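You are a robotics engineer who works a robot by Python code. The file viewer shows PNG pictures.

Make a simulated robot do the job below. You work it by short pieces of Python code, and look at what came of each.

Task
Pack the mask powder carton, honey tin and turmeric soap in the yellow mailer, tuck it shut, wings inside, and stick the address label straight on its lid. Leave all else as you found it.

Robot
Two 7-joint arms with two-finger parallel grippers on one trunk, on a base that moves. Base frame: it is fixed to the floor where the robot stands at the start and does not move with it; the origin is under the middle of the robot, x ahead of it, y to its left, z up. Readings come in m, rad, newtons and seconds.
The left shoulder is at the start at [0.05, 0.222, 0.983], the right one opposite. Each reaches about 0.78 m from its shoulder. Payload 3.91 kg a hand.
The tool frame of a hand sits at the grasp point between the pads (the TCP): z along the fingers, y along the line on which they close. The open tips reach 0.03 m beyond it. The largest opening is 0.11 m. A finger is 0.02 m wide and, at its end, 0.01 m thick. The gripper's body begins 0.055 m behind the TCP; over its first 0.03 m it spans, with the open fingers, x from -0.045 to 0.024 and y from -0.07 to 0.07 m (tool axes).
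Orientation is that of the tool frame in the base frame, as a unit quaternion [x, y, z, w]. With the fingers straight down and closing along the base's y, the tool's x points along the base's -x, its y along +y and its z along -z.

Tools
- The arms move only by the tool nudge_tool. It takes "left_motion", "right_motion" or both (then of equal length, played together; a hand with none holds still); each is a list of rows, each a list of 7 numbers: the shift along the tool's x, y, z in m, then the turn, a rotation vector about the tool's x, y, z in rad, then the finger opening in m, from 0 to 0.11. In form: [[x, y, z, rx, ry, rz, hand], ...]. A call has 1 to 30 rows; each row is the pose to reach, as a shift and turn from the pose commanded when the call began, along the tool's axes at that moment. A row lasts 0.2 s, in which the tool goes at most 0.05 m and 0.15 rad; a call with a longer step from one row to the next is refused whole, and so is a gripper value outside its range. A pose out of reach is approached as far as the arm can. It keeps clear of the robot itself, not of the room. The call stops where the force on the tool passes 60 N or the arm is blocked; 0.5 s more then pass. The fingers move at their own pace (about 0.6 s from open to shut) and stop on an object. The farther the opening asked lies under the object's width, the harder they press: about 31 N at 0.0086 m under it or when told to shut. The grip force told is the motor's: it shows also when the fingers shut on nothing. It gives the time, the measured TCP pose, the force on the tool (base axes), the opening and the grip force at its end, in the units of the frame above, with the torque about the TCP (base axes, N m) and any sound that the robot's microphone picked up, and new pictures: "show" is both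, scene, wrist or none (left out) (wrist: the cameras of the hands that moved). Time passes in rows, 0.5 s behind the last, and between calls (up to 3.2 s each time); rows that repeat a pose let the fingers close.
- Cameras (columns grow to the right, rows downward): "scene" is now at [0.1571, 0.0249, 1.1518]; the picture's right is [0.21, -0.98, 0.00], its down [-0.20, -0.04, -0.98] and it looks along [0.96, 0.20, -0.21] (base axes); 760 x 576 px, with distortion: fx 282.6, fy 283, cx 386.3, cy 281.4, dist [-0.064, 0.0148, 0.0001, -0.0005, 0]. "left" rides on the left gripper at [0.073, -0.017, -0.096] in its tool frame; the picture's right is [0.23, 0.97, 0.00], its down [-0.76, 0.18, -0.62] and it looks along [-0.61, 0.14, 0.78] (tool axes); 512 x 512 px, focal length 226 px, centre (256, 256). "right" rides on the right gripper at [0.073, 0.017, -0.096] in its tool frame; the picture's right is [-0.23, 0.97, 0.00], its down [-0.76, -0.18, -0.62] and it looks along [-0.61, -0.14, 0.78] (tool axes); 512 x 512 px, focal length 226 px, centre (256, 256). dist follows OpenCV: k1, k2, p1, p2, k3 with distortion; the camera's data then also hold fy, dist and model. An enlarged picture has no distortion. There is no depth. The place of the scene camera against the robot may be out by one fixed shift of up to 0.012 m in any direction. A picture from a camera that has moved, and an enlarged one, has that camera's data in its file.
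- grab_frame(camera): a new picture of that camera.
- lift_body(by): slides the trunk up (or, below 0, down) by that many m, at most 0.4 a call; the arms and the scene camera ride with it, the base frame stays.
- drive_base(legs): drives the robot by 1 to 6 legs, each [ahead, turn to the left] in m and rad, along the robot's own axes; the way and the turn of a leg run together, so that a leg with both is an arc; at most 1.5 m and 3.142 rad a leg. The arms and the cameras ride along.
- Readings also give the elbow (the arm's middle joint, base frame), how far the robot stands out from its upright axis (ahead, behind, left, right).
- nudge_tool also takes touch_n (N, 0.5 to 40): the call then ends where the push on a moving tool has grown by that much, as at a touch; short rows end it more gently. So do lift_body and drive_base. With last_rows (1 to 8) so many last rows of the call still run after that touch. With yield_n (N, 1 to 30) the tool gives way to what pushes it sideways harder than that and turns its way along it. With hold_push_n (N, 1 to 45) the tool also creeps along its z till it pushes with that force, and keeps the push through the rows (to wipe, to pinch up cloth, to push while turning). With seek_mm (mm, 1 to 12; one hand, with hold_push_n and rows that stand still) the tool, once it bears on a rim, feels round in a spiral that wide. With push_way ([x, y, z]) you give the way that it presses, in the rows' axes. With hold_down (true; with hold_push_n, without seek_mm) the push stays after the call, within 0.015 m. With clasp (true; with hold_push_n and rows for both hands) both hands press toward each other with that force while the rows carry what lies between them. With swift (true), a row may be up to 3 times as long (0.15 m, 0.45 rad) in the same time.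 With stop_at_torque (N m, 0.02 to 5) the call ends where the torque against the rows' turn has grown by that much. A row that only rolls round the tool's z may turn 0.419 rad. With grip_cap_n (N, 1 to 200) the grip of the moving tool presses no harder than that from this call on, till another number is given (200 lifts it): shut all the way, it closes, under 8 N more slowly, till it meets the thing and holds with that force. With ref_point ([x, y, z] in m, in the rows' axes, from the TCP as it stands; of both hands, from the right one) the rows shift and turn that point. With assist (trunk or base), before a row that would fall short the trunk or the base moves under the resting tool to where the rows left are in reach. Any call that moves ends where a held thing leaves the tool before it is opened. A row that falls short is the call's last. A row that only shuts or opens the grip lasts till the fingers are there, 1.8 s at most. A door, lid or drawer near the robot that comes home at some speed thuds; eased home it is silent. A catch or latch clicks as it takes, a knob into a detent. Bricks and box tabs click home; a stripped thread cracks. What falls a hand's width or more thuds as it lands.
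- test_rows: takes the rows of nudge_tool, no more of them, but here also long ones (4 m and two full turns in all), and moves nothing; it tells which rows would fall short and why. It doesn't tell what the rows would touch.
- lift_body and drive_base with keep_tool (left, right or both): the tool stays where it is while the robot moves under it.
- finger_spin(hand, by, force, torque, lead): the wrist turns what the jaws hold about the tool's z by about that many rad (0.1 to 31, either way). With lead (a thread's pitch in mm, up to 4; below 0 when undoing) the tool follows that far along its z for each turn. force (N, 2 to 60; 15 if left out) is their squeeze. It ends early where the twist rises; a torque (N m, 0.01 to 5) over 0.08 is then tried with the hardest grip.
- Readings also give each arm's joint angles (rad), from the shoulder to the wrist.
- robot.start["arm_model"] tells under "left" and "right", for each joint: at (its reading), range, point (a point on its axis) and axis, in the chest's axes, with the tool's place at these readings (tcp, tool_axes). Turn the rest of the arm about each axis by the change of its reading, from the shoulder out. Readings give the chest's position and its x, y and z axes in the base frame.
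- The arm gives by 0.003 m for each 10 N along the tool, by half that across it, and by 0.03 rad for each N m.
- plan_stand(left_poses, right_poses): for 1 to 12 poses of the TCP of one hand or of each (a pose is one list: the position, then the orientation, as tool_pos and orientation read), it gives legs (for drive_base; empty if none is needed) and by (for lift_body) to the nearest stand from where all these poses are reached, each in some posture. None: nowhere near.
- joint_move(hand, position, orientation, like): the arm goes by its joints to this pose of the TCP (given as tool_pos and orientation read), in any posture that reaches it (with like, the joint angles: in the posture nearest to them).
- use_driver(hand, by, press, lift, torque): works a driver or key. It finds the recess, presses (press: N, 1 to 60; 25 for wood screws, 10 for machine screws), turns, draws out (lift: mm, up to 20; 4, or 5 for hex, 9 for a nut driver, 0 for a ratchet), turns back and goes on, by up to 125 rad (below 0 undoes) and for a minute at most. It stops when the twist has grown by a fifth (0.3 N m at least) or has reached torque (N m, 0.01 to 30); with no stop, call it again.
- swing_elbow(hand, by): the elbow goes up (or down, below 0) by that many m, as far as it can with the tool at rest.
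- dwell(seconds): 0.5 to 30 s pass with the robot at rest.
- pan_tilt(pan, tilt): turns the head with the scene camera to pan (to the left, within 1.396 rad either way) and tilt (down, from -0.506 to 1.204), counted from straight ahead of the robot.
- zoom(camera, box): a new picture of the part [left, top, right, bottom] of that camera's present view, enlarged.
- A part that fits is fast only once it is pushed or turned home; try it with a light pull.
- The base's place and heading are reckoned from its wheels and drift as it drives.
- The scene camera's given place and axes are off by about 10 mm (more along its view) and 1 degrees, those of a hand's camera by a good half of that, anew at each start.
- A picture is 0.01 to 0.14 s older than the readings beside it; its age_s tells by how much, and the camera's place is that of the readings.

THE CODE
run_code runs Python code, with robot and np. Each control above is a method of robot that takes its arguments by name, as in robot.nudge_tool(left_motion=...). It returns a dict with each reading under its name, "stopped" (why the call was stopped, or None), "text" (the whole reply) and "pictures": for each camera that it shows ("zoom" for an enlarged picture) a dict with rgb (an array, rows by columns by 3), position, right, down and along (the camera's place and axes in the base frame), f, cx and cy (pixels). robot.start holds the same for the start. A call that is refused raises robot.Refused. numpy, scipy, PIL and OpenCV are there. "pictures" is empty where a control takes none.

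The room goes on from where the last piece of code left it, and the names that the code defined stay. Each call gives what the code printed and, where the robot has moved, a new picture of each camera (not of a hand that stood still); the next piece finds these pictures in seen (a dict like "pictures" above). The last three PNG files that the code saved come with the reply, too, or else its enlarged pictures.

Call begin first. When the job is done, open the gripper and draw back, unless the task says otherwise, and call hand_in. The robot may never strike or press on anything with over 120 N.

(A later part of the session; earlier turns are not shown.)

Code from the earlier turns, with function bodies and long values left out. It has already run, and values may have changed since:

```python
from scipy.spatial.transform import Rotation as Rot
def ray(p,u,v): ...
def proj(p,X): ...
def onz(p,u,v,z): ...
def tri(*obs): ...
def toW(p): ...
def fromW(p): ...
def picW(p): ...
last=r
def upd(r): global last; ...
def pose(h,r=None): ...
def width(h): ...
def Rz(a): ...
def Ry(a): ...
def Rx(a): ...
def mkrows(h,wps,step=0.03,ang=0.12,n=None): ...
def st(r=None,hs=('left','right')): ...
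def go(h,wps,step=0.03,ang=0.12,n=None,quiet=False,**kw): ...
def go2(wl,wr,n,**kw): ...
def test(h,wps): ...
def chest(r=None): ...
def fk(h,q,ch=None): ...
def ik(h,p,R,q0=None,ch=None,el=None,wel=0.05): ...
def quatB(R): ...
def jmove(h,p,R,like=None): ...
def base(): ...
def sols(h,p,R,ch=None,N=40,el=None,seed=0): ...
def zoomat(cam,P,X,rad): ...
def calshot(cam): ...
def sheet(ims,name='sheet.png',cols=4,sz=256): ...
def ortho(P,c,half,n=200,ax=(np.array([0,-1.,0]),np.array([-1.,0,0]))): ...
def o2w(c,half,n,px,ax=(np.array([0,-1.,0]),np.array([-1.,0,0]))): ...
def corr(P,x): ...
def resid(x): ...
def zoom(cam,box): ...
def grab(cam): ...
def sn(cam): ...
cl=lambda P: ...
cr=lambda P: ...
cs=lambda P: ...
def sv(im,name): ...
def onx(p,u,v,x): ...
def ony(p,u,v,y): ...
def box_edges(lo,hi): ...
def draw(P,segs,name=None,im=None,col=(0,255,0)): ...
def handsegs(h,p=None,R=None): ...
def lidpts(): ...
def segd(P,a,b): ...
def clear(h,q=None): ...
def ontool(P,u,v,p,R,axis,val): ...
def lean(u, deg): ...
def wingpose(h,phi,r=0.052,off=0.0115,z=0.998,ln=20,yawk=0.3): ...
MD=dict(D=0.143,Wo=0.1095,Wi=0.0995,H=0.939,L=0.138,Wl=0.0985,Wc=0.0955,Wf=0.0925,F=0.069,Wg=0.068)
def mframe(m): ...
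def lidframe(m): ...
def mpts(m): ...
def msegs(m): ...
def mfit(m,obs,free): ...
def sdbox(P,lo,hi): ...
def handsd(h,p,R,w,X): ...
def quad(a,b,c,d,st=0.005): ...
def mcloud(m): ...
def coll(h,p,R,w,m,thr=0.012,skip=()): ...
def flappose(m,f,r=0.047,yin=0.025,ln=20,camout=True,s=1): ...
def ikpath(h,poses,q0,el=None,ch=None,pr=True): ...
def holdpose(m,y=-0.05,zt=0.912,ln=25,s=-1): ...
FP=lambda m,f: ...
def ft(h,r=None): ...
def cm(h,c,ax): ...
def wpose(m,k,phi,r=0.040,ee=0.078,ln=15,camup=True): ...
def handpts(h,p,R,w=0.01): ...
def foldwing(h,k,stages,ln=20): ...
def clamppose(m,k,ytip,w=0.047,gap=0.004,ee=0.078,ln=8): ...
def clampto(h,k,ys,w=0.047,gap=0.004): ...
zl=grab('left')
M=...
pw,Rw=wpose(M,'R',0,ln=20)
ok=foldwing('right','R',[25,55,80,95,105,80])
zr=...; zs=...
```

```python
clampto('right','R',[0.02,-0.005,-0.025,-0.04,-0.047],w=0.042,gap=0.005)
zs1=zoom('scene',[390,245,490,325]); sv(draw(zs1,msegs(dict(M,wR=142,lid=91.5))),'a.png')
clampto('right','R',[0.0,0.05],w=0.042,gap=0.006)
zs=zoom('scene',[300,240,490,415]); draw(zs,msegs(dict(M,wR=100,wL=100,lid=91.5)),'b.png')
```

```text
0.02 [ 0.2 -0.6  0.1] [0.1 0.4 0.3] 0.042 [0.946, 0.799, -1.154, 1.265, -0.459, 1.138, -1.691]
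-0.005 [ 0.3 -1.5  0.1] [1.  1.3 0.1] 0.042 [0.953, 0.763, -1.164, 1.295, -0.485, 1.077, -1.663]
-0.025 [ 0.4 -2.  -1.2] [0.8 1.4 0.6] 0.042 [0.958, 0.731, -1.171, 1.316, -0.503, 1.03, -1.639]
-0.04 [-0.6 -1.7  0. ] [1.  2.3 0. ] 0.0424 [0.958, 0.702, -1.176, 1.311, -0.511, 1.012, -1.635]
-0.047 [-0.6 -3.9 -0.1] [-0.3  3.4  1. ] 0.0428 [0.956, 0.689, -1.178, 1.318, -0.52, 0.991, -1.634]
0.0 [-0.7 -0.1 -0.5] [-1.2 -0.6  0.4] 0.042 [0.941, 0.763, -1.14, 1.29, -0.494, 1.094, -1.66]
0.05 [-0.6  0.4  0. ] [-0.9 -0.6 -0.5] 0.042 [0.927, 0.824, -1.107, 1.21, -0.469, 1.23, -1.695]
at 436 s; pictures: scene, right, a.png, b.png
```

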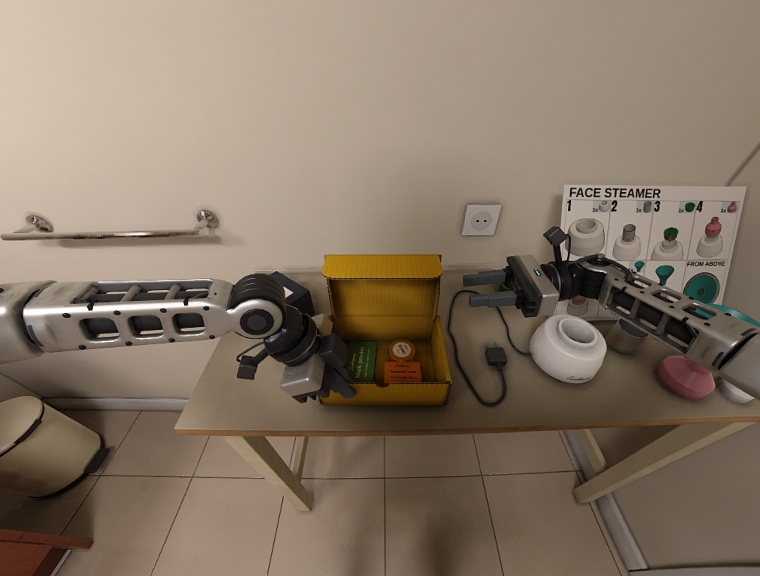

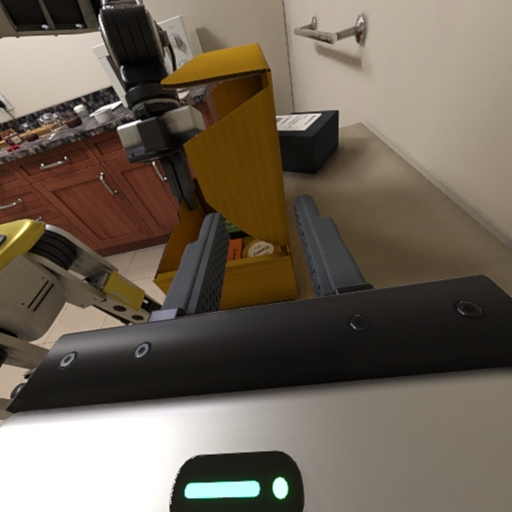

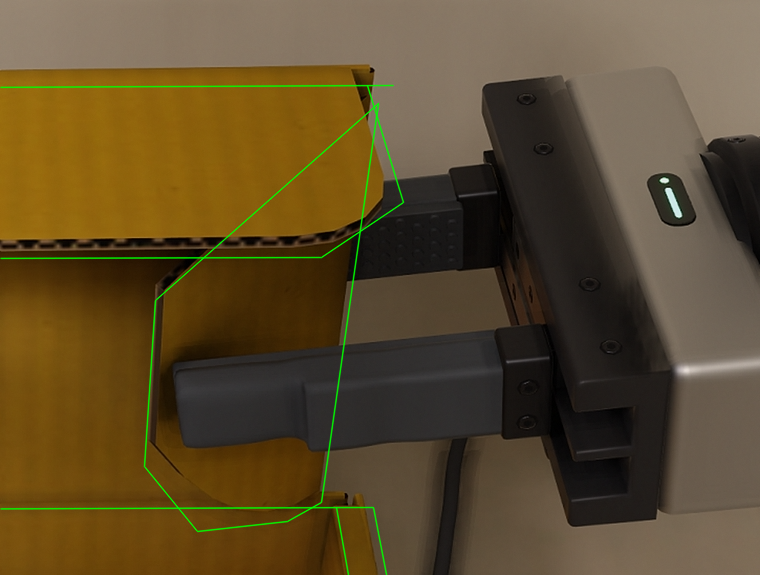

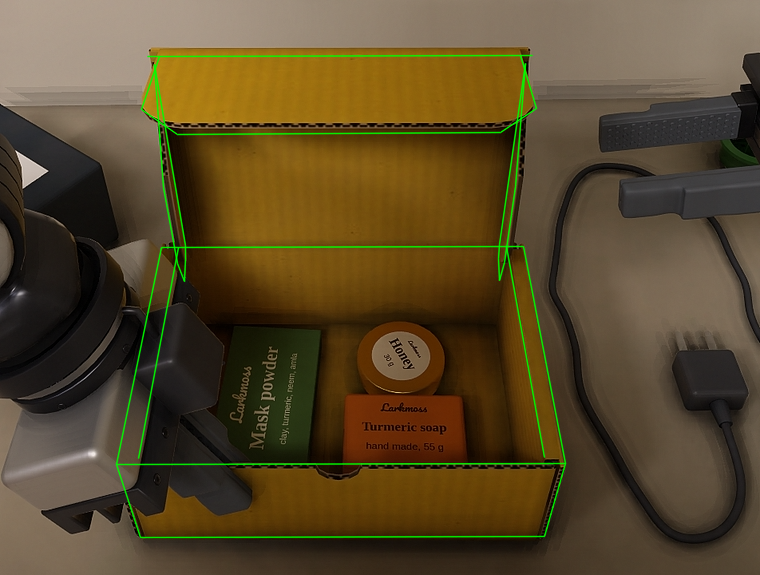

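```python
M=dict(M,wR=100,wL=100,lid=93,flap=88)
TIPV=np.array([[sx*0.009,sy*0.009,0.029] for sx in(-1,1) for sy in(-1,1)])
def touchpose(R,pt,dirn,gap=0.0):
    # TCP so that the shut fingertips' leading corner(s) along dirn lie at pt
    V=TIPV@R.T; s=V@dirn; w=np.exp((s-s.max())/0.001); v=(V*w[:,None]).sum(0)/w.sum()
    v=v+dirn*(s.max()-v@dirn)
    return np.array(pt)-v-dirn*(gap+0.001),R
def aim(yaw,pitch,roll=0):
    # tool points along heading yaw, pitch down, camera on top
    R0=np.array([[0,0,1],[0,-1,0],[1,0,0.]])
    return Rz(yaw)@Ry(pitch)@R0@Rz(roll)
def lidpush(m,a,d,y0,pitch,gam,gap=0):
    o,e,n,y=lidframe(dict(m,lid=a)); R=Rz(m['yaw'])@Ry(gam)@aim(90,pitch)
    return touchpose(R,o+e*d+y*y0-n*0.0015,n,gap)
def LP(a,gap=0):
    t=np.clip((93-a)/60,0,1); return lidpush(M,a,0.112-0.012*t,-0.045+0.025*t,25+28*t,10+8*t,gap)
RL=aim(-38,38)
o,Rm=mframe(M); bx=Rm[:,0]
pS,_=touchpose(RL,o+Rm@[-MD['D'],0.0,-0.04],bx,gap=0.001)
print(pS)
for a in(93,85,75,60,45,33,20):
    m=dict(M,lid=a); print(a,coll('right',*LP(a),0,m),coll('left',pS,RL,0,m), round(min(v.min() for v in handsd('right',*LP(a),0,handpts('left',pS,RL)).values()),3))
ikpath('right',[LP(a) for a in(93,75,60,45,33)],last['right_joint angles'],el=np.array([0.22,-0.45,1.2]))
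qL=ikpath('left',[(pS,RL),(pS+[0,0,0.06],RL),(pS+[-0.01,0.08,0.2],RL)],[1.1,0.98,-1.73,2.29,-0.27,-1.0,-1.53],el=np.array([0.18,0.46,1.18]))
```

```text
[0.3353 0.0175 0.9078]
93 {'lid-fing': -0.002, 'flap-fing': -0.001, 'wR-fing': -0.0} {'box-fing': 0.001} 0.191
85 {'lid-fing': 0.0, 'flap-fing': 0.003, 'wR-fing': 0.006} {'box-fing': 0.001} 0.175
75 {'lid-fing': 0.001, 'flap-fing': 0.009} {'box-fing': 0.001} 0.156
60 {'lid-fing': 0.002} {'box-fing': 0.001} 0.13
45 {'lid-fing': 0.001} {'box-fing': 0.001} 0.109
33 {'lid-fing': 0.002} {'box-fing': 0.001, 'flap-body': 0.006} 0.099
20 {'lid-fing': 0.001} {'box-fing': 0.001, 'flap-fing': 0.006} 0.088
[ 1.35  0.6  -1.46  1.19 -0.61  1.08 -1.24] el [ 0.291 -0.375  1.171] wr [ 0.542 -0.235  1.144] err 0.0 0.0 mar 0.93
[ 1.43  0.64 -1.55  1.36 -0.71  1.04 -1.05] el [ 0.29  -0.383  1.192] wr [ 0.519 -0.209  1.165] err 0.0 0.0 mar 0.97
[ 1.46  0.63 -1.59  1.44 -0.82  1.05 -0.9 ] el [ 0.292 -0.381  1.198] wr [ 0.503 -0.186  1.171] err 0.0 0.0 mar 0.96
[ 1.46  0.59 -1.6   1.48 -0.93  1.09 -0.78] el [ 0.298 -0.371  1.198] wr [ 0.493 -0.16   1.169] err 0.0 0.0 mar 0.92
[ 1.45  0.54 -1.6   1.47 -1.01  1.14 -0.7 ] el [ 0.305 -0.358  1.194] wr [ 0.49  -0.138  1.162] err 0.0 0.0 mar 0.87
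[ 1.02  0.65 -1.89  2.24 -0.1  -1.07 -1.73] el [0.25  0.389 1.092] wr [0.217 0.11  1.025] err 0.0 0.0 mar 0.27
[ 1.12  0.68 -1.79  2.39  0.09 -1.17 -1.81] el [0.261 0.394 1.116] wr [0.217 0.11  1.085] err 0.0 0.0 mar 0.12
[ 1.59  1.06 -1.52  2.49  1.09 -0.99 -2.25] el [0.206 0.472 1.231] wr [0.263 0.189 1.242] err 0.035 0.141 mar 0.02
at 436 s; pictures: none, as the robot has not moved
```

```python
p,R=pose('left')
r=go('left',[(p,R,0.03)],n=[4])
r=go('left',[(p+[0,0,0.05],R),((0.37,0.2,1.15),R,0.0)],step=0.02)
r=go('right',[((0.50,-0.2,1.10),None,0.0)],step=0.02)
r=upd(robot.drive_base(legs=[[-0.04,0]])); st(); print(base())
RL=aim(-38,33)
pj=np.array([0.34,0.16,1.10])
q,ep,er,pts=ik('left',pj,RL,[1.3,0.98,-1.73,2.29,0.3,-0.9,-1.9]); print(q,ep,pts[3])
r=jmove('left',pj,RL,like=q)
pS,_=touchpose(RL,o+Rm@[-MD['D'],0.0,-0.04],bx,gap=0.001)
r=go('left',[(pS+[-0.025,0.04,0.09],RL),(pS+[-0.02,0,0.01],RL)],step=0.02)
zs=zoom('scene',[300,225,490,400]); draw(zs,msegs(M),'a.png')
zl=grab('left'); draw(zl,msegs(M),'b.png')
zr=grab('right'); draw(zr,msegs(M),'c.png')
```

```text
left p [0.3651 0.0709 0.9388] z [-0.003 -0.423 -0.906] y [ 1.    -0.007  0.001] w 0.0296 gf 0.1 F [-0.8 -0.1 -0.1] q [1.368, 0.768, -1.733, 2.004, 1.459, -0.948, -0.365] el [0.265 0.415 1.175]
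  >> left joints allow a turn about the tool's z of: [2.618, -3.316]
left p [0.3699 0.2008 1.1495] z [-0.002 -0.424 -0.906] y [ 1.    -0.009  0.002] w 0.0 gf 24.1 F [ 0.6 -0.  -0.3] q [1.716, 1.154, -1.415, 2.018, 2.026, -1.459, -0.674] el [0.178 0.487 1.25 ]
  >> left joints allow a turn about the tool's z of: [2.269, -3.665]
right p [ 0.4996 -0.1998  1.0996] z [ 0.005  0.99  -0.138] y [ 1.    -0.007 -0.016] w 0.0002 gf 0.0 F [-0.1 -0.1  0.5] q [1.042, 0.908, -1.059, 1.257, -0.464, 1.297, -1.539] el [ 0.214 -0.445  1.14 ]
  >> right joints allow a turn about the tool's z of: [5.061, -1.571]
left p [0.331  0.2017 1.15  ] z [-0.005 -0.423 -0.906] y [ 1.    -0.009 -0.001] w 0.0 gf 24.6 F [ 0.4  0.5 -0.2] q [1.716, 1.152, -1.415, 2.016, 2.026, -1.461, -0.674] el [0.14  0.486 1.253]
right p [ 0.4614 -0.1988  1.0978] z [ 0.005  0.99  -0.14 ] y [ 1.    -0.007 -0.018] w 0.0002 gf 0.1 F [-0.8 -0.1  0. ] q [1.04, 0.908, -1.059, 1.257, -0.464, 1.297, -1.539] el [ 0.175 -0.446  1.14 ]
(array([-0.0477,  0.0015]), -0.0020000000000000018)
[ 1.5834  1.3778 -1.7031  2.4933  0.8597 -0.6489 -2.3652] 0.00592336202086326 [0.0804 0.5116 1.2273]
Traceback (most recent call last):
  File "code73", line 10, in <module>
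    r=jmove('left',pj,RL,like=q)
  File "code12", line 5, in jmove
    r=upd(robot.joint_move(hand=h,position=[float(x) for x in fromW(p)],orientation=quatB(R),**kw)); st(r,(h,)); return r
          ~~~~~~~~~~~~~~~~^^^^^^^^^^^^^^^^^^^^^^^^^^^^^^^^^^^^^^^^^^^^^^^^^^^^^^^^^^^^^^^^^^^^^^^^
Refused: it found no way there; nothing moved
at 443 s; pictures: scene, right, left
```

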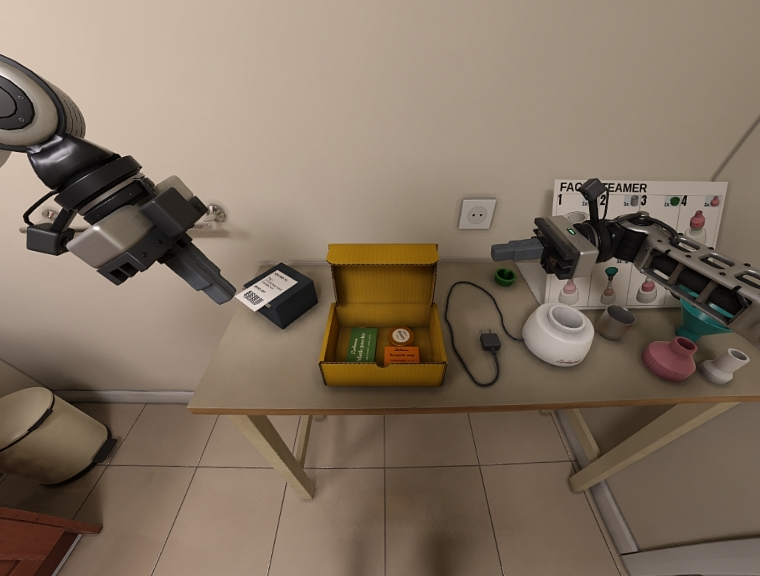

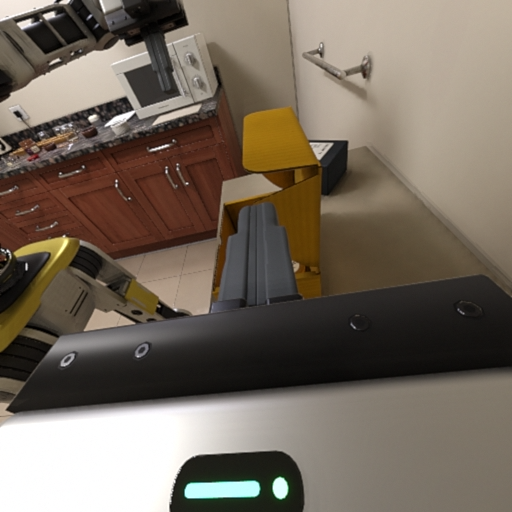

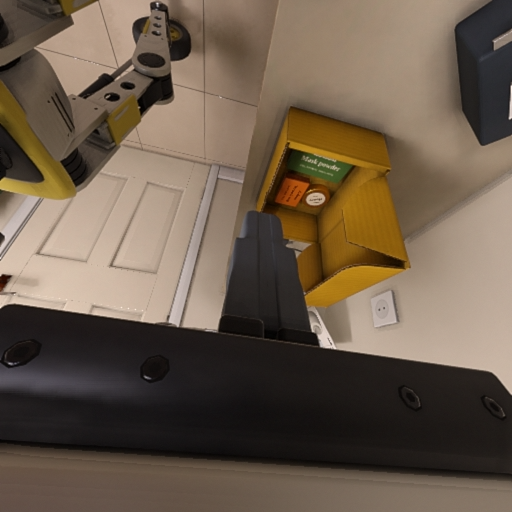

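```python
pj=np.array([0.37,0.15,1.06])
test('left',[((0.38,0.18,1.10),RL),(pj,RL)])
q,ep,er,pts=ik('left',np.array([0.38,0.18,1.10]),RL,[1.3,0.98,-1.73,2.29,0.3,-0.9,-1.9]); print(q,ep,pts[3])
p,R=pose('left'); print(Rot.from_matrix(R.T@RL).as_rotvec())
```

```text
every row is in reach
[ 1.5388  1.3641 -1.6448  2.3679  0.9645 -0.6009 -2.5017] 1.0546974680226827e-05 [0.0843 0.5105 1.2249]
[-0.6446  0.759   2.2506]
at 443 s; pictures: scene
```

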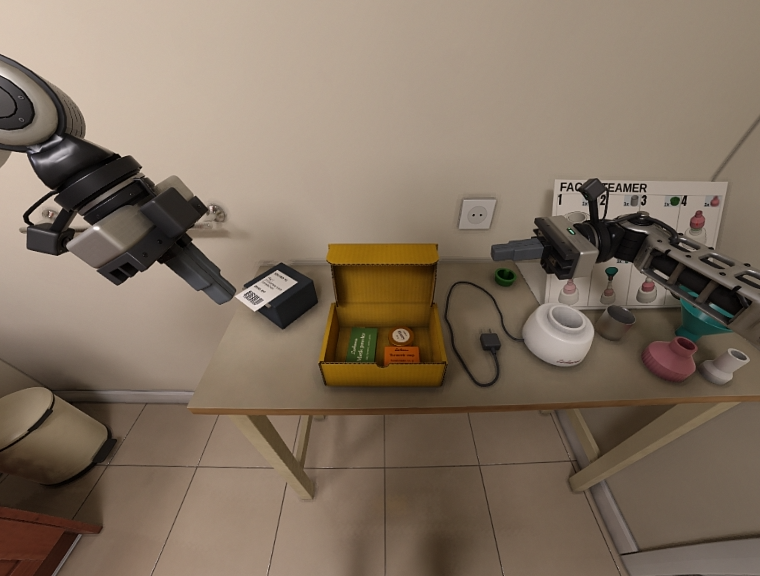

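```python
r=go('left',[((0.38,0.18,1.10),RL)])
pS,_=touchpose(RL,o+Rm@[-MD['D'],0.0,-0.04],bx,gap=0.001)
r=go('left',[(pS+[-0.015,0.03,0.08],RL),(pS+[-0.018,0,0.01],RL)],step=0.02)
zs=zoom('scene',[300,225,490,400]); draw(zs,msegs(M),'a.png')
zl=grab('left'); draw(zl,msegs(M),'b.png')
```

```text
left p [0.3799 0.1784 1.1019] z [ 0.663 -0.515 -0.543] y [-0.616 -0.788 -0.004] w 0.0 gf 24.2 F [-0.6 -0.1  0. ] q [1.438, 1.361, -1.552, 2.368, 0.946, -0.614, -2.506] el [0.084 0.511 1.221]
  >> left joints allow a turn about the tool's z of: [0.524, -5.585]
left p [0.3158 0.0171 0.9156] z [ 0.663 -0.514 -0.545] y [-0.614 -0.789 -0.003] w 0.0 gf 23.8 F [ 0.6 -0.1  0.1] q [0.848, 0.703, -1.702, 2.199, -0.188, -0.97, -1.84] el [0.178 0.4   1.068]
  >> left joints allow a turn about the tool's z of: [2.094, -3.665]
at 451 s; pictures: scene, left, a.png, b.png
```

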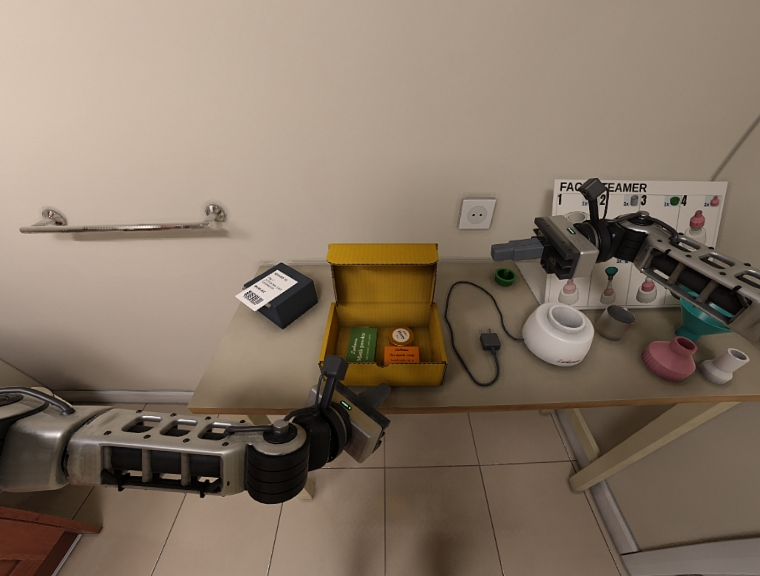

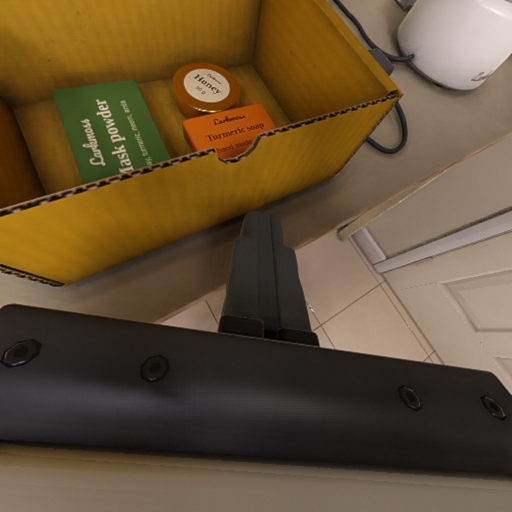

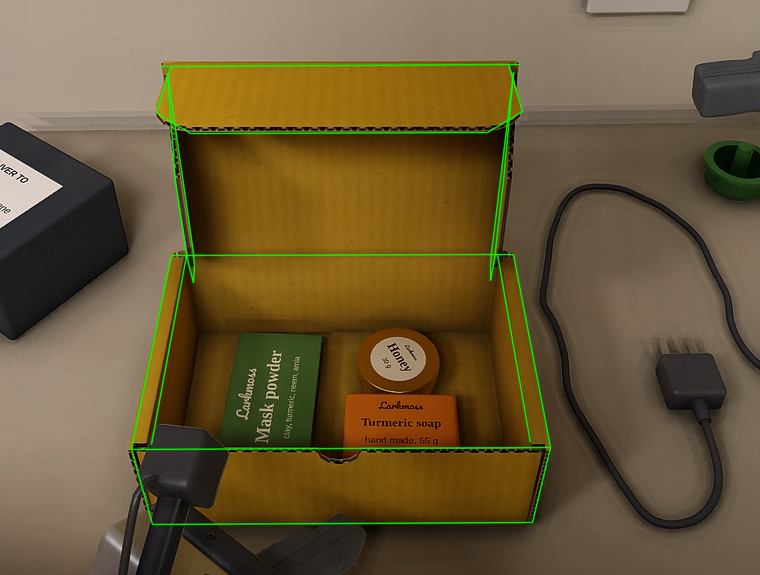

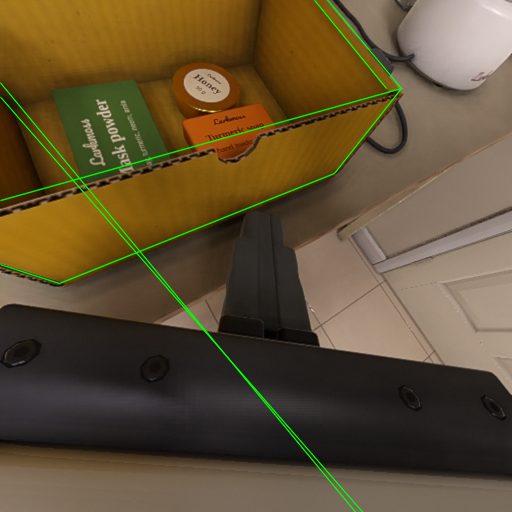

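```python
print(tri((zl,403,95),(zs,549,447)),tri((zl,238,163),(zs,338,465)),tri((zl,62,286),(zs,150,525)))
for zz in(0.935,0.937): print([onz(zl,*uv,zz) for uv in((0,216),(130,178),(330,118),(403,95))])
M=mfit(M,[(zl,dict(FRt=(403,95),FLb=(62,286),FRb=(335,176))),(zs,dict(FRt=(549,447),FLt=(130,451),BLt=(172,254),BRt=(512,252),lidL=(162,63),lidR=(520,61)))],['x','y','yaw','lid'])
o,Rm=mframe(M); bx=Rm[:,0]
xw=onz(zl,235,146,0.936)[0]; print(xw)
pS,_=touchpose(RL,[xw,0.004,0.897],bx,gap=0.001)
r=go('left',[(pS,RL)],step=0.004)
p1,R1=LP(93,gap=0.012)
test('right',[(p1+[0,-0.08,0.04],R1),(p1,R1)]+[LP(a) for a in range(90,35,-10)])
r=go('right',[(p1+[0,-0.085,0.045],R1),(p1,R1)],step=0.015)
```

```text
(array([ 0.3621, -0.1015,  0.9372]), [0.002, 0.002]) (array([0.3594, 0.0084, 0.9278]), [0.0013, 0.0013]) (array([0.3652, 0.1174, 0.8592]), [0.001, 0.001])
[array([0.3618, 0.094 , 0.935 ]), array([0.3612, 0.0539, 0.935 ]), array([ 0.3608, -0.0457,  0.935 ]), array([ 0.3613, -0.104 ,  0.935 ])]
[array([0.3601, 0.093 , 0.937 ]), array([0.3596, 0.0538, 0.937 ]), array([ 0.3592, -0.0433,  0.937 ]), array([ 0.3597, -0.1   ,  0.937 ])]
{'x': 0.5077, 'y': 0.006, 'yaw': -0.5083, 'lid': 95.019, 'wL': 100, 'wR': 100, 'flap': 88} rms 1.22
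0.36049893924174986
left p [0.3307 0.0163 0.9044] z [ 0.664 -0.517 -0.54 ] y [-0.612 -0.791  0.005] w 0.0 gf 23.8 F [ 0.4  0.4 -0.5] q [0.848, 0.688, -1.695, 2.131, -0.19, -0.911, -1.826] el [0.183 0.397 1.065]
  >> left joints allow a turn about the tool's z of: [2.094, -3.665]
every row is in reach
right p [ 0.5394 -0.0641  1.0658] z [-0.067  0.906 -0.417] y [ 0.984 -0.009 -0.178] w 0.0002 gf 0.0 F [ 0.1 -0.6 -0.8] q [1.299, 0.394, -1.253, 0.791, -0.763, 1.297, -1.279] el [ 0.276 -0.322  1.157]
  >> right joints allow a turn about the tool's z of: [4.538, -1.745]
at 456 s; pictures: scene, right, left
```

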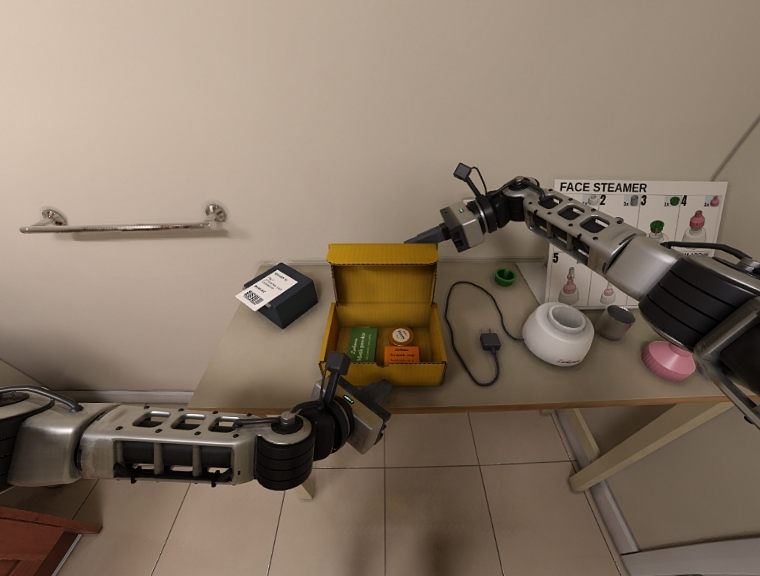

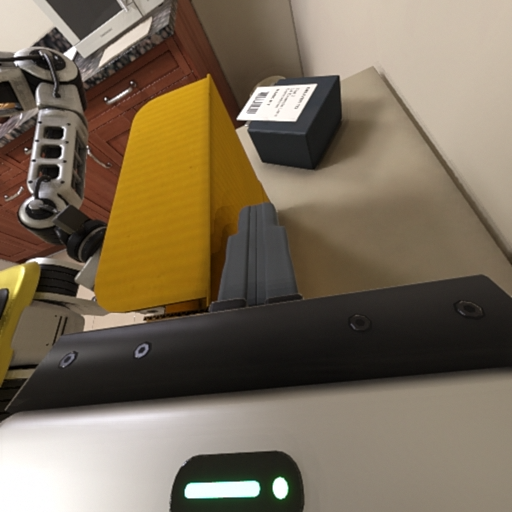

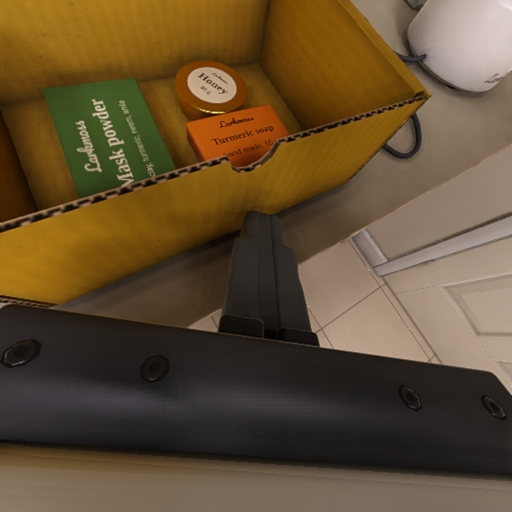

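```python
def LP(a,gap=0):
    t=np.clip((93-a)/60,0,1); return lidpush(M,a,0.082-0.017*t,-0.045+0.03*t,25+28*t,10+10*t,gap)
pS,_=touchpose(RL,[xw,-0.028,0.918],bx,gap=0.001)
for a in(93,85,75,60,50,45,40,33,20,10):
    m=dict(M,lid=a); print(a,coll('right',*LP(a),0,m),coll('left',pS,RL,0,m))
r=go('left',[(pS+[-0.003,0,0],RL),(pS,RL)],step=0.006)
r=go('right',[LP(95,gap=0.008)],step=0.006)
ims=[]
for a0,a1 in((95,80),(80,70),(70,60)):
    As=np.linspace(a0,a1,7)[1:]
    r=go('right',[LP(a) for a in As]+[LP(a1)]*2,n=[1]*8,quiet=True); print(a1,ft('right')[0],ft('left')[0])
    zs=zoom('scene',[300,225,490,400]); ims.append(draw(zs,msegs(dict(M,lid=a1))))
    if np.linalg.norm(ft('right')[0])>9: break
for i,im in enumerate(ims): sv(im,'abc'[i]+'.png')
```

```text
93 {'lid-fing': -0.002, 'wR-fing': -0.001} {'box-fing': 0.003}
85 {'lid-fing': 0.001, 'lid-body': 0.007, 'wR-fing': 0.004, 'wR-body': 0.012} {'box-fing': 0.003}
75 {'lid-fing': 0.002, 'lid-body': 0.003, 'flap-body': 0.008, 'wR-body': 0.008} {'box-fing': 0.003}
60 {'lid-fing': 0.002, 'lid-body': 0.002, 'flap-body': 0.007, 'wR-body': 0.007} {'box-fing': 0.003}
50 {'lid-fing': 0.001} {'box-fing': 0.003}
45 {'lid-fing': 0.002} {'box-fing': 0.003}
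40 {'lid-fing': 0.002} {'box-fing': 0.003}
33 {'lid-fing': 0.001} {'box-fing': 0.003}
20 {'lid-fing': 0.001} {'box-fing': 0.003, 'flap-fing': -0.003}
10 {'lid-fing': 0.001} {'box-fing': 0.003, 'flap-fing': 0.003}
left p [ 0.3294 -0.0187  0.9264] z [ 0.654 -0.517 -0.552] y [-0.619 -0.785  0.002] w 0.0 gf 24.1 F [-0.6 -0.4 -1.1] q [0.901, 0.576, -1.679, 2.138, -0.084, -1.021, -1.871] el [0.207 0.369 1.065]
  >> left joints allow a turn about the tool's z of: [2.094, -3.142]
right p [ 0.5358 -0.0616  1.0326] z [-0.064  0.906 -0.418] y [ 0.986 -0.009 -0.169] w 0.0002 gf 0.2 F [0.4 0.4 0.2] q [1.241, 0.384, -1.251, 0.775, -0.773, 1.272, -1.344] el [ 0.272 -0.314  1.144]
  >> right joints allow a turn about the tool's z of: [4.712, -1.745]
80 [ 1.8 -0.8  0.4] [-1.6  0.2  0. ]
70 [ 1.5 -1.3  2. ] [-2.1  0.3  0.5]
60 [ 1.4 -2.3  4.3] [-2.2  0.3  0. ]
at 465 s; pictures: scene, right, left, a.png, b.png, c.png
```

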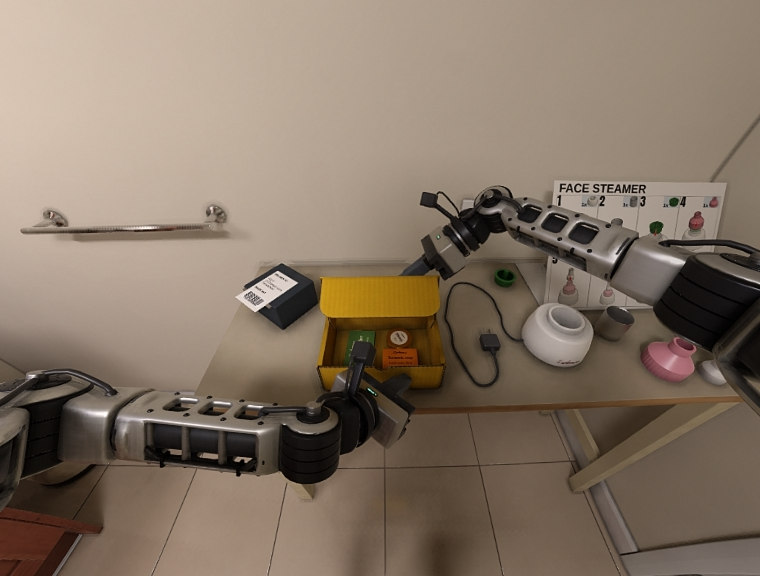

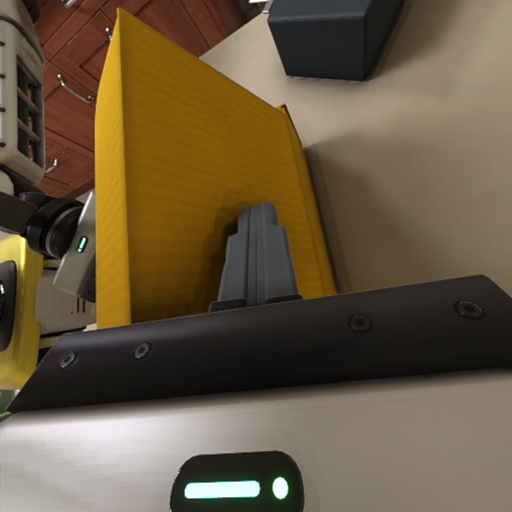

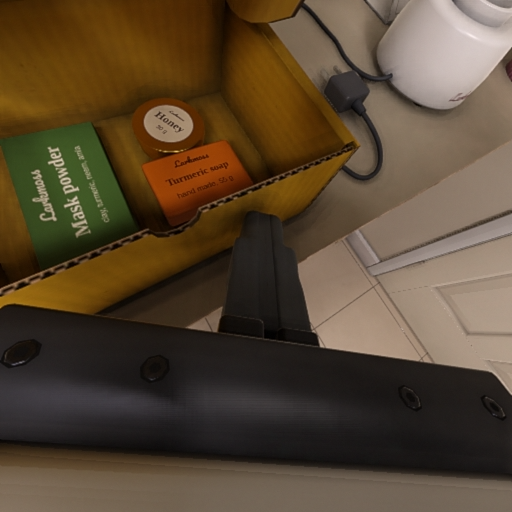

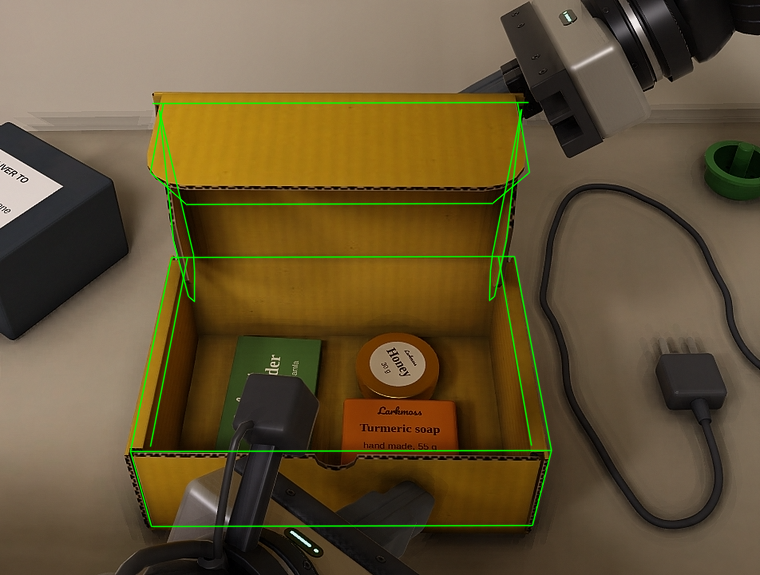

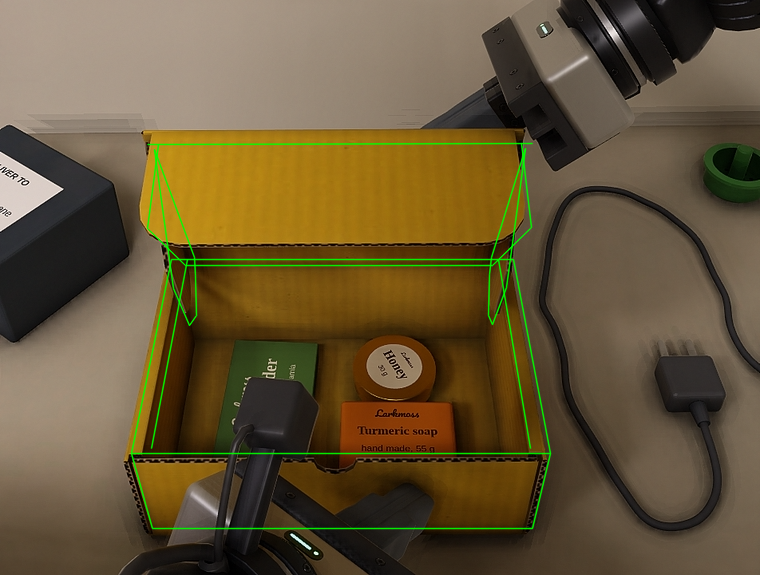

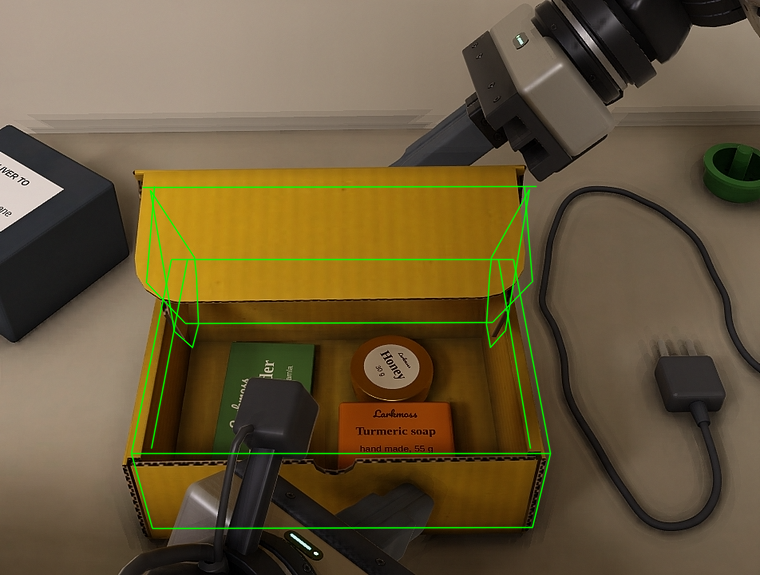

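```python
zl=sn('left'); zr=sn('right')
MD['D']=0.146
M=mfit(dict(M,lid=65),[(zl,dict(FRt=(360,147))),(zs,dict(FRt=(544,458),FLt=(124,463),lidL=(135,171),lidR=(524,166))),(zr,dict(lidL=(118,9),BLt=(283,104)))],['x','y','yaw','lid'])
print([onz(zl,*uv,0.936) for uv in((0,297),(140,237),(280,181),(360,147))])
p,R=pose('right'); o,e,n,y=lidframe(M)
V=p+TIPV@R.T; print(np.c_[(V-o)@e,(V-o)@y,(V-o)@n])
draw(zr,msegs(M),'a.png');draw(zs,msegs(M),'b.png')
```

```text
{'x': 0.5042, 'y': 0.011, 'yaw': 0.3516, 'lid': 64.7213, 'wL': 100, 'wR': 100, 'flap': 88} rms 1.56
[array([0.3544, 0.0703, 0.936 ]), array([0.3558, 0.0245, 0.936 ]), array([ 0.3558, -0.0426,  0.936 ]), array([ 0.3569, -0.0985,  0.936 ])]
[[ 0.0727 -0.0327  0.0013]
 [ 0.0609 -0.0329 -0.0123]
 [ 0.0831 -0.0211 -0.0078]
 [ 0.0713 -0.0214 -0.0214]]
at 465 s; pictures: a.png, b.png
```

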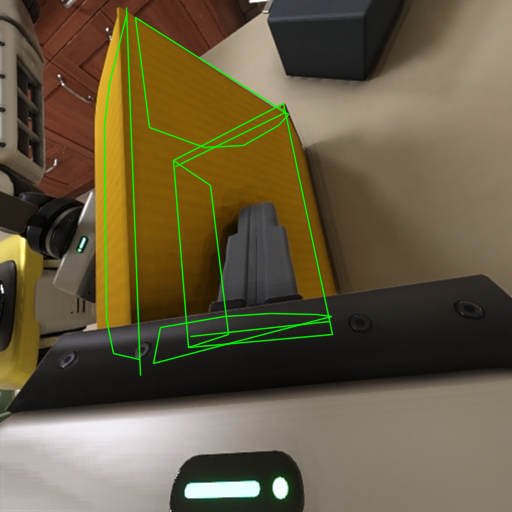

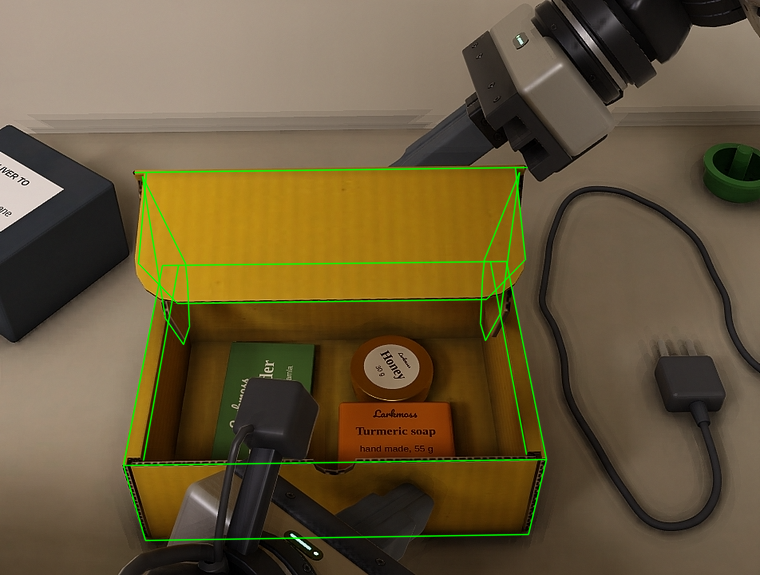

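```python
RP_=R.copy(); VR=TIPV[0]; cd,cy,cn=0.0727,-0.0327,0.0013
def LQ(a):
    o,e,n,y=lidframe(dict(M,lid=a)); return o+e*cd+y*cy+n*cn-RP_@VR,RP_
def lidto(a0,a1,step=2.0,**kw):
    As=np.linspace(a0,a1,max(2,int(abs(a1-a0)/step)+1))[1:]
    r=go('right',[LQ(a) for a in As]+[LQ(a1)]*3,n=[1]*(len(As)+3),quiet=True,**kw); print(a1,ft('right')[0],ft('left')[0]); return r
lidto(64.7,50); lidto(50,38)
zs=zoom('scene',[300,265,470,400]); draw(zs,msegs(dict(M,lid=38)),'a.png')
zl=grab('left'); draw(zl,msegs(dict(M,lid=38)),'b.png')
```

```text
50 [ 2.  -2.1  3.4] [-1.3  0.9 -0.4]
38 [ 2.9 -0.7  1.6] [-2.5 -0.6  0.1]
at 469 s; pictures: scene, right, a.png, b.png
```

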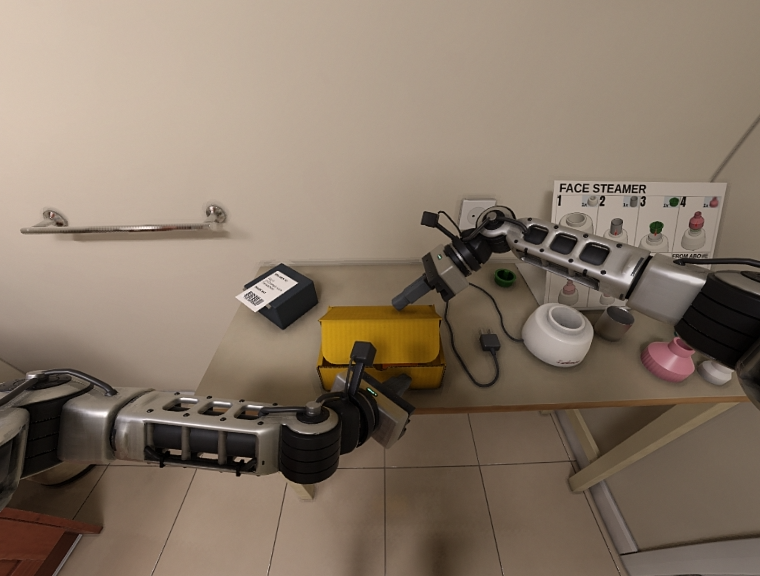

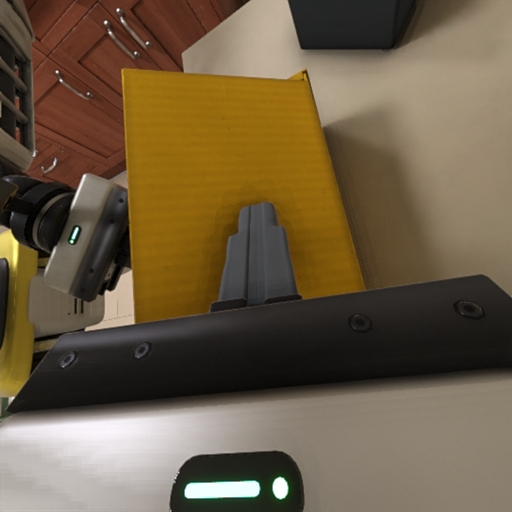

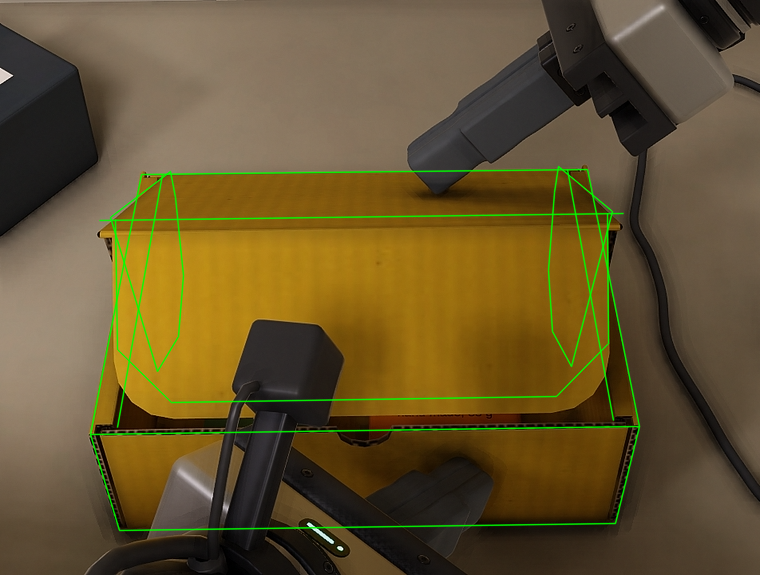

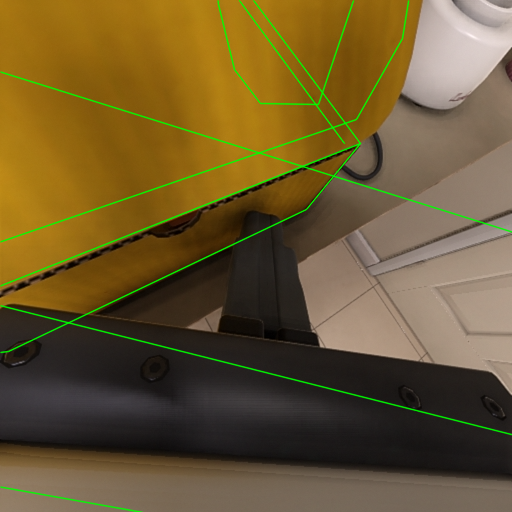

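```python
zr=sn('right')
def line2(pa,ua,pb,ub,ys):
    out=[]
    N=[]
    for P,(u1,u2) in((pa,ua),(pb,ub)):
        o1,d1=ray(P,*u1); _,d2=ray(P,*u2); nn=np.cross(d1,d2); N.append((nn,nn@o1))
    for yy in ys: out.append(np.linalg.solve([N[0][0],N[1][0],[0,1,0]],[N[0][1],N[1][1],yy]))
    return np.array(out)
zl2=zoom('left',[100,110,380,390])
print('flap tip',line2(zl,((0,290),(330,155)),zs,((170,418),(560,413)),[0.06,0,-0.05]))
print('wall top',line2(zl,((0,297),(360,147)),zs,((100,436),(630,428)),[0.06,0,-0.05]))
print('lidL',tri((zs,98,234),(zr,122,69)),'BLt',tri((zs,142,174),(zr,305,70)))
o,e,n,y=lidframe(M); X=tri((zs,98,234),(zr,122,69))[0]-o; print(np.degrees(np.arctan2(X[2],-X[0])),np.hypot(X[0],X[2]))
print(pose('left')[0]+TIPV@pose('left')[1].T)
```

```text
flap tip [[ 0.3271  0.06    0.9946]
 [ 0.3303  0.      0.9902]
 [ 0.333  -0.05    0.9865]]
wall top [[ 0.3452  0.06    0.9556]
 [ 0.3475  0.      0.9527]
 [ 0.3494 -0.05    0.9502]]
lidL (array([0.388 , 0.1078, 1.0206]), [0.0009, 0.0009]) BLt (array([0.5018, 0.1199, 0.9362]), [0.0006, 0.0006])
35.72577240656228 0.1431623991311923
[[ 0.3499 -0.0226  0.9029]
 [ 0.3388 -0.0367  0.9029]
 [ 0.3577 -0.0287  0.9179]
 [ 0.3466 -0.0428  0.9179]]
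at 469 s; pictures: 483_zoom.png
```

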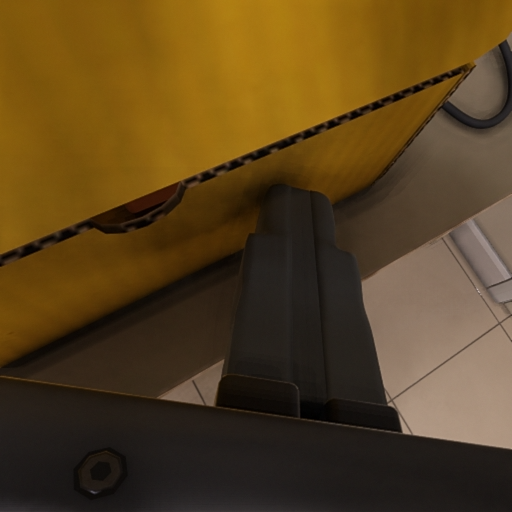

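```python
A0=35.7; da=38-A0
RL2=aim(-38,15); VL=np.array([-0.009,0,0.029]); 
cand=TIPV@RL2.T; i=np.argmax(cand[:,0]-0.5*cand[:,2]); VL=TIPV[i]; print(VL)
def crease(a):
    o,e,n,y=lidframe(dict(M,lid=a)); return o+e*0.142
def LF(a,x,r=0.056,yy=-0.008):
    c=crease(a); z=c[2]-np.sqrt(r*r-(c[0]-x)**2); return np.array([x,yy,z])-RL2@VL,RL2
print(LF(A0,0.345),LF(A0,0.369)[0],LF(25,0.367)[0])
p,R=pose('left')
test('left',[(p+[-0.025,0,0],R),(LF(A0,0.352)[0]+[-0.02,0,0],RL2),LF(A0,0.369),LF(25,0.367)])
r=go('left',[(p+[-0.025,0,0],R)],step=0.005); print(ft('right'))
r=go('left',[(LF(A0,0.352)[0]+[-0.02,0,0],RL2)],step=0.012,ang=0.06)
zs=zoom('scene',[300,265,470,400]); draw(zs,msegs(dict(M,lid=A0)),'a.png')
```

```text
[-0.009 -0.009  0.029]
(array([0.3192, 0.0007, 1.0013]), array([[ 0.204 , -0.6157,  0.7612],
       [-0.1593, -0.788 , -0.5947],
       [ 0.9659,  0.    , -0.2588]])) [0.3432 0.0007 0.9837] [0.3412 0.0007 0.9579]
every row is in reach
left p [ 0.3039 -0.0182  0.9256] z [ 0.653 -0.519 -0.552] y [-0.621 -0.784  0.003] w 0.0 gf 24.3 F [-0.5  0.8 -0.9] q [0.852, 0.576, -1.703, 2.192, -0.154, -1.079, -1.859] el [0.197 0.367 1.059]
  >> left joints allow a turn about the tool's z of: [2.094, -2.967]
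(array([0.6, 0.4, 2. ]), array([ 0.09,  0.01, -0.02]))
left p [0.3049 0.0016 0.9941] z [ 0.76  -0.597 -0.257] y [-0.617 -0.787  0.   ] w 0.0 gf 24.3 F [ 0.1 -0.3  0.2] q [0.775, 0.717, -1.651, 2.327, -0.546, -0.998, -1.731] el [0.168 0.403 1.061]
  >> left joints allow a turn about the tool's z of: [2.094, -3.665]
at 472 s; pictures: scene, left, a.png
```

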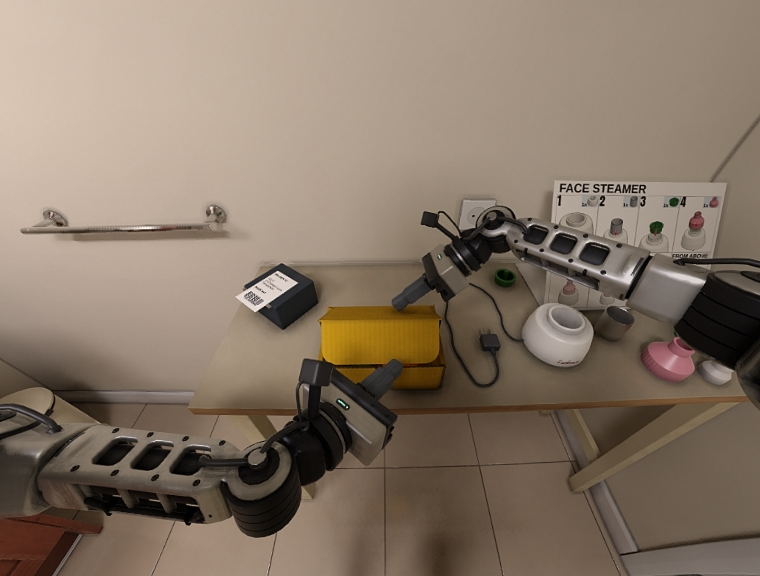

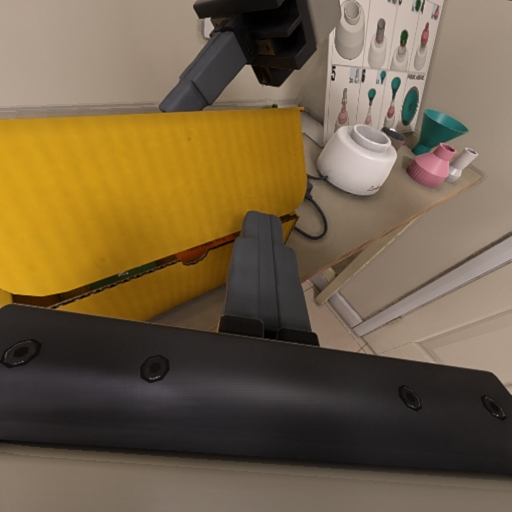

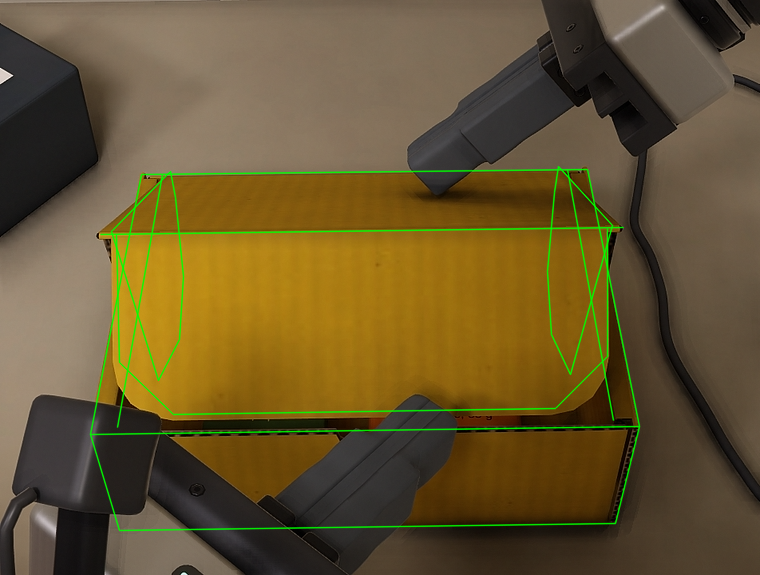

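```python
r=go('left',[LF(A0,0.348)],step=0.004)
ims=[]
for xs in((0.352,0.356,0.360),(0.363,0.366,0.369)):
    r=go('left',[LF(A0,x) for x in xs]+[LF(A0,xs[-1])]*3,n=[2,2,2,1,1,1],quiet=True); print(xs[-1],ft('left')[0],ft('right')[0])
    zs=zoom('scene',[300,265,470,400]); ims.append(draw(zs,msegs(dict(M,lid=A0,flap=105))))
sv(ims[0],'a.png');sv(ims[1],'b.png')
```

```text
left p [0.323  0.0003 0.9972] z [ 0.76  -0.597 -0.257] y [-0.617 -0.787  0.   ] w 0.0 gf 24.4 F [-0.2  0.2 -0.1] q [0.813, 0.712, -1.627, 2.292, -0.494, -0.962, -1.728] el [0.174 0.4   1.067]
  >> left joints allow a turn about the tool's z of: [2.094, -3.665]
0.36 [-0.1 -0.9 -0.2] [ 0.4 -0.7  2. ]
0.369 [-1.   0.2  0.8] [-0.2  0.6  1.9]
at 478 s; pictures: scene, left, a.png, b.png
```

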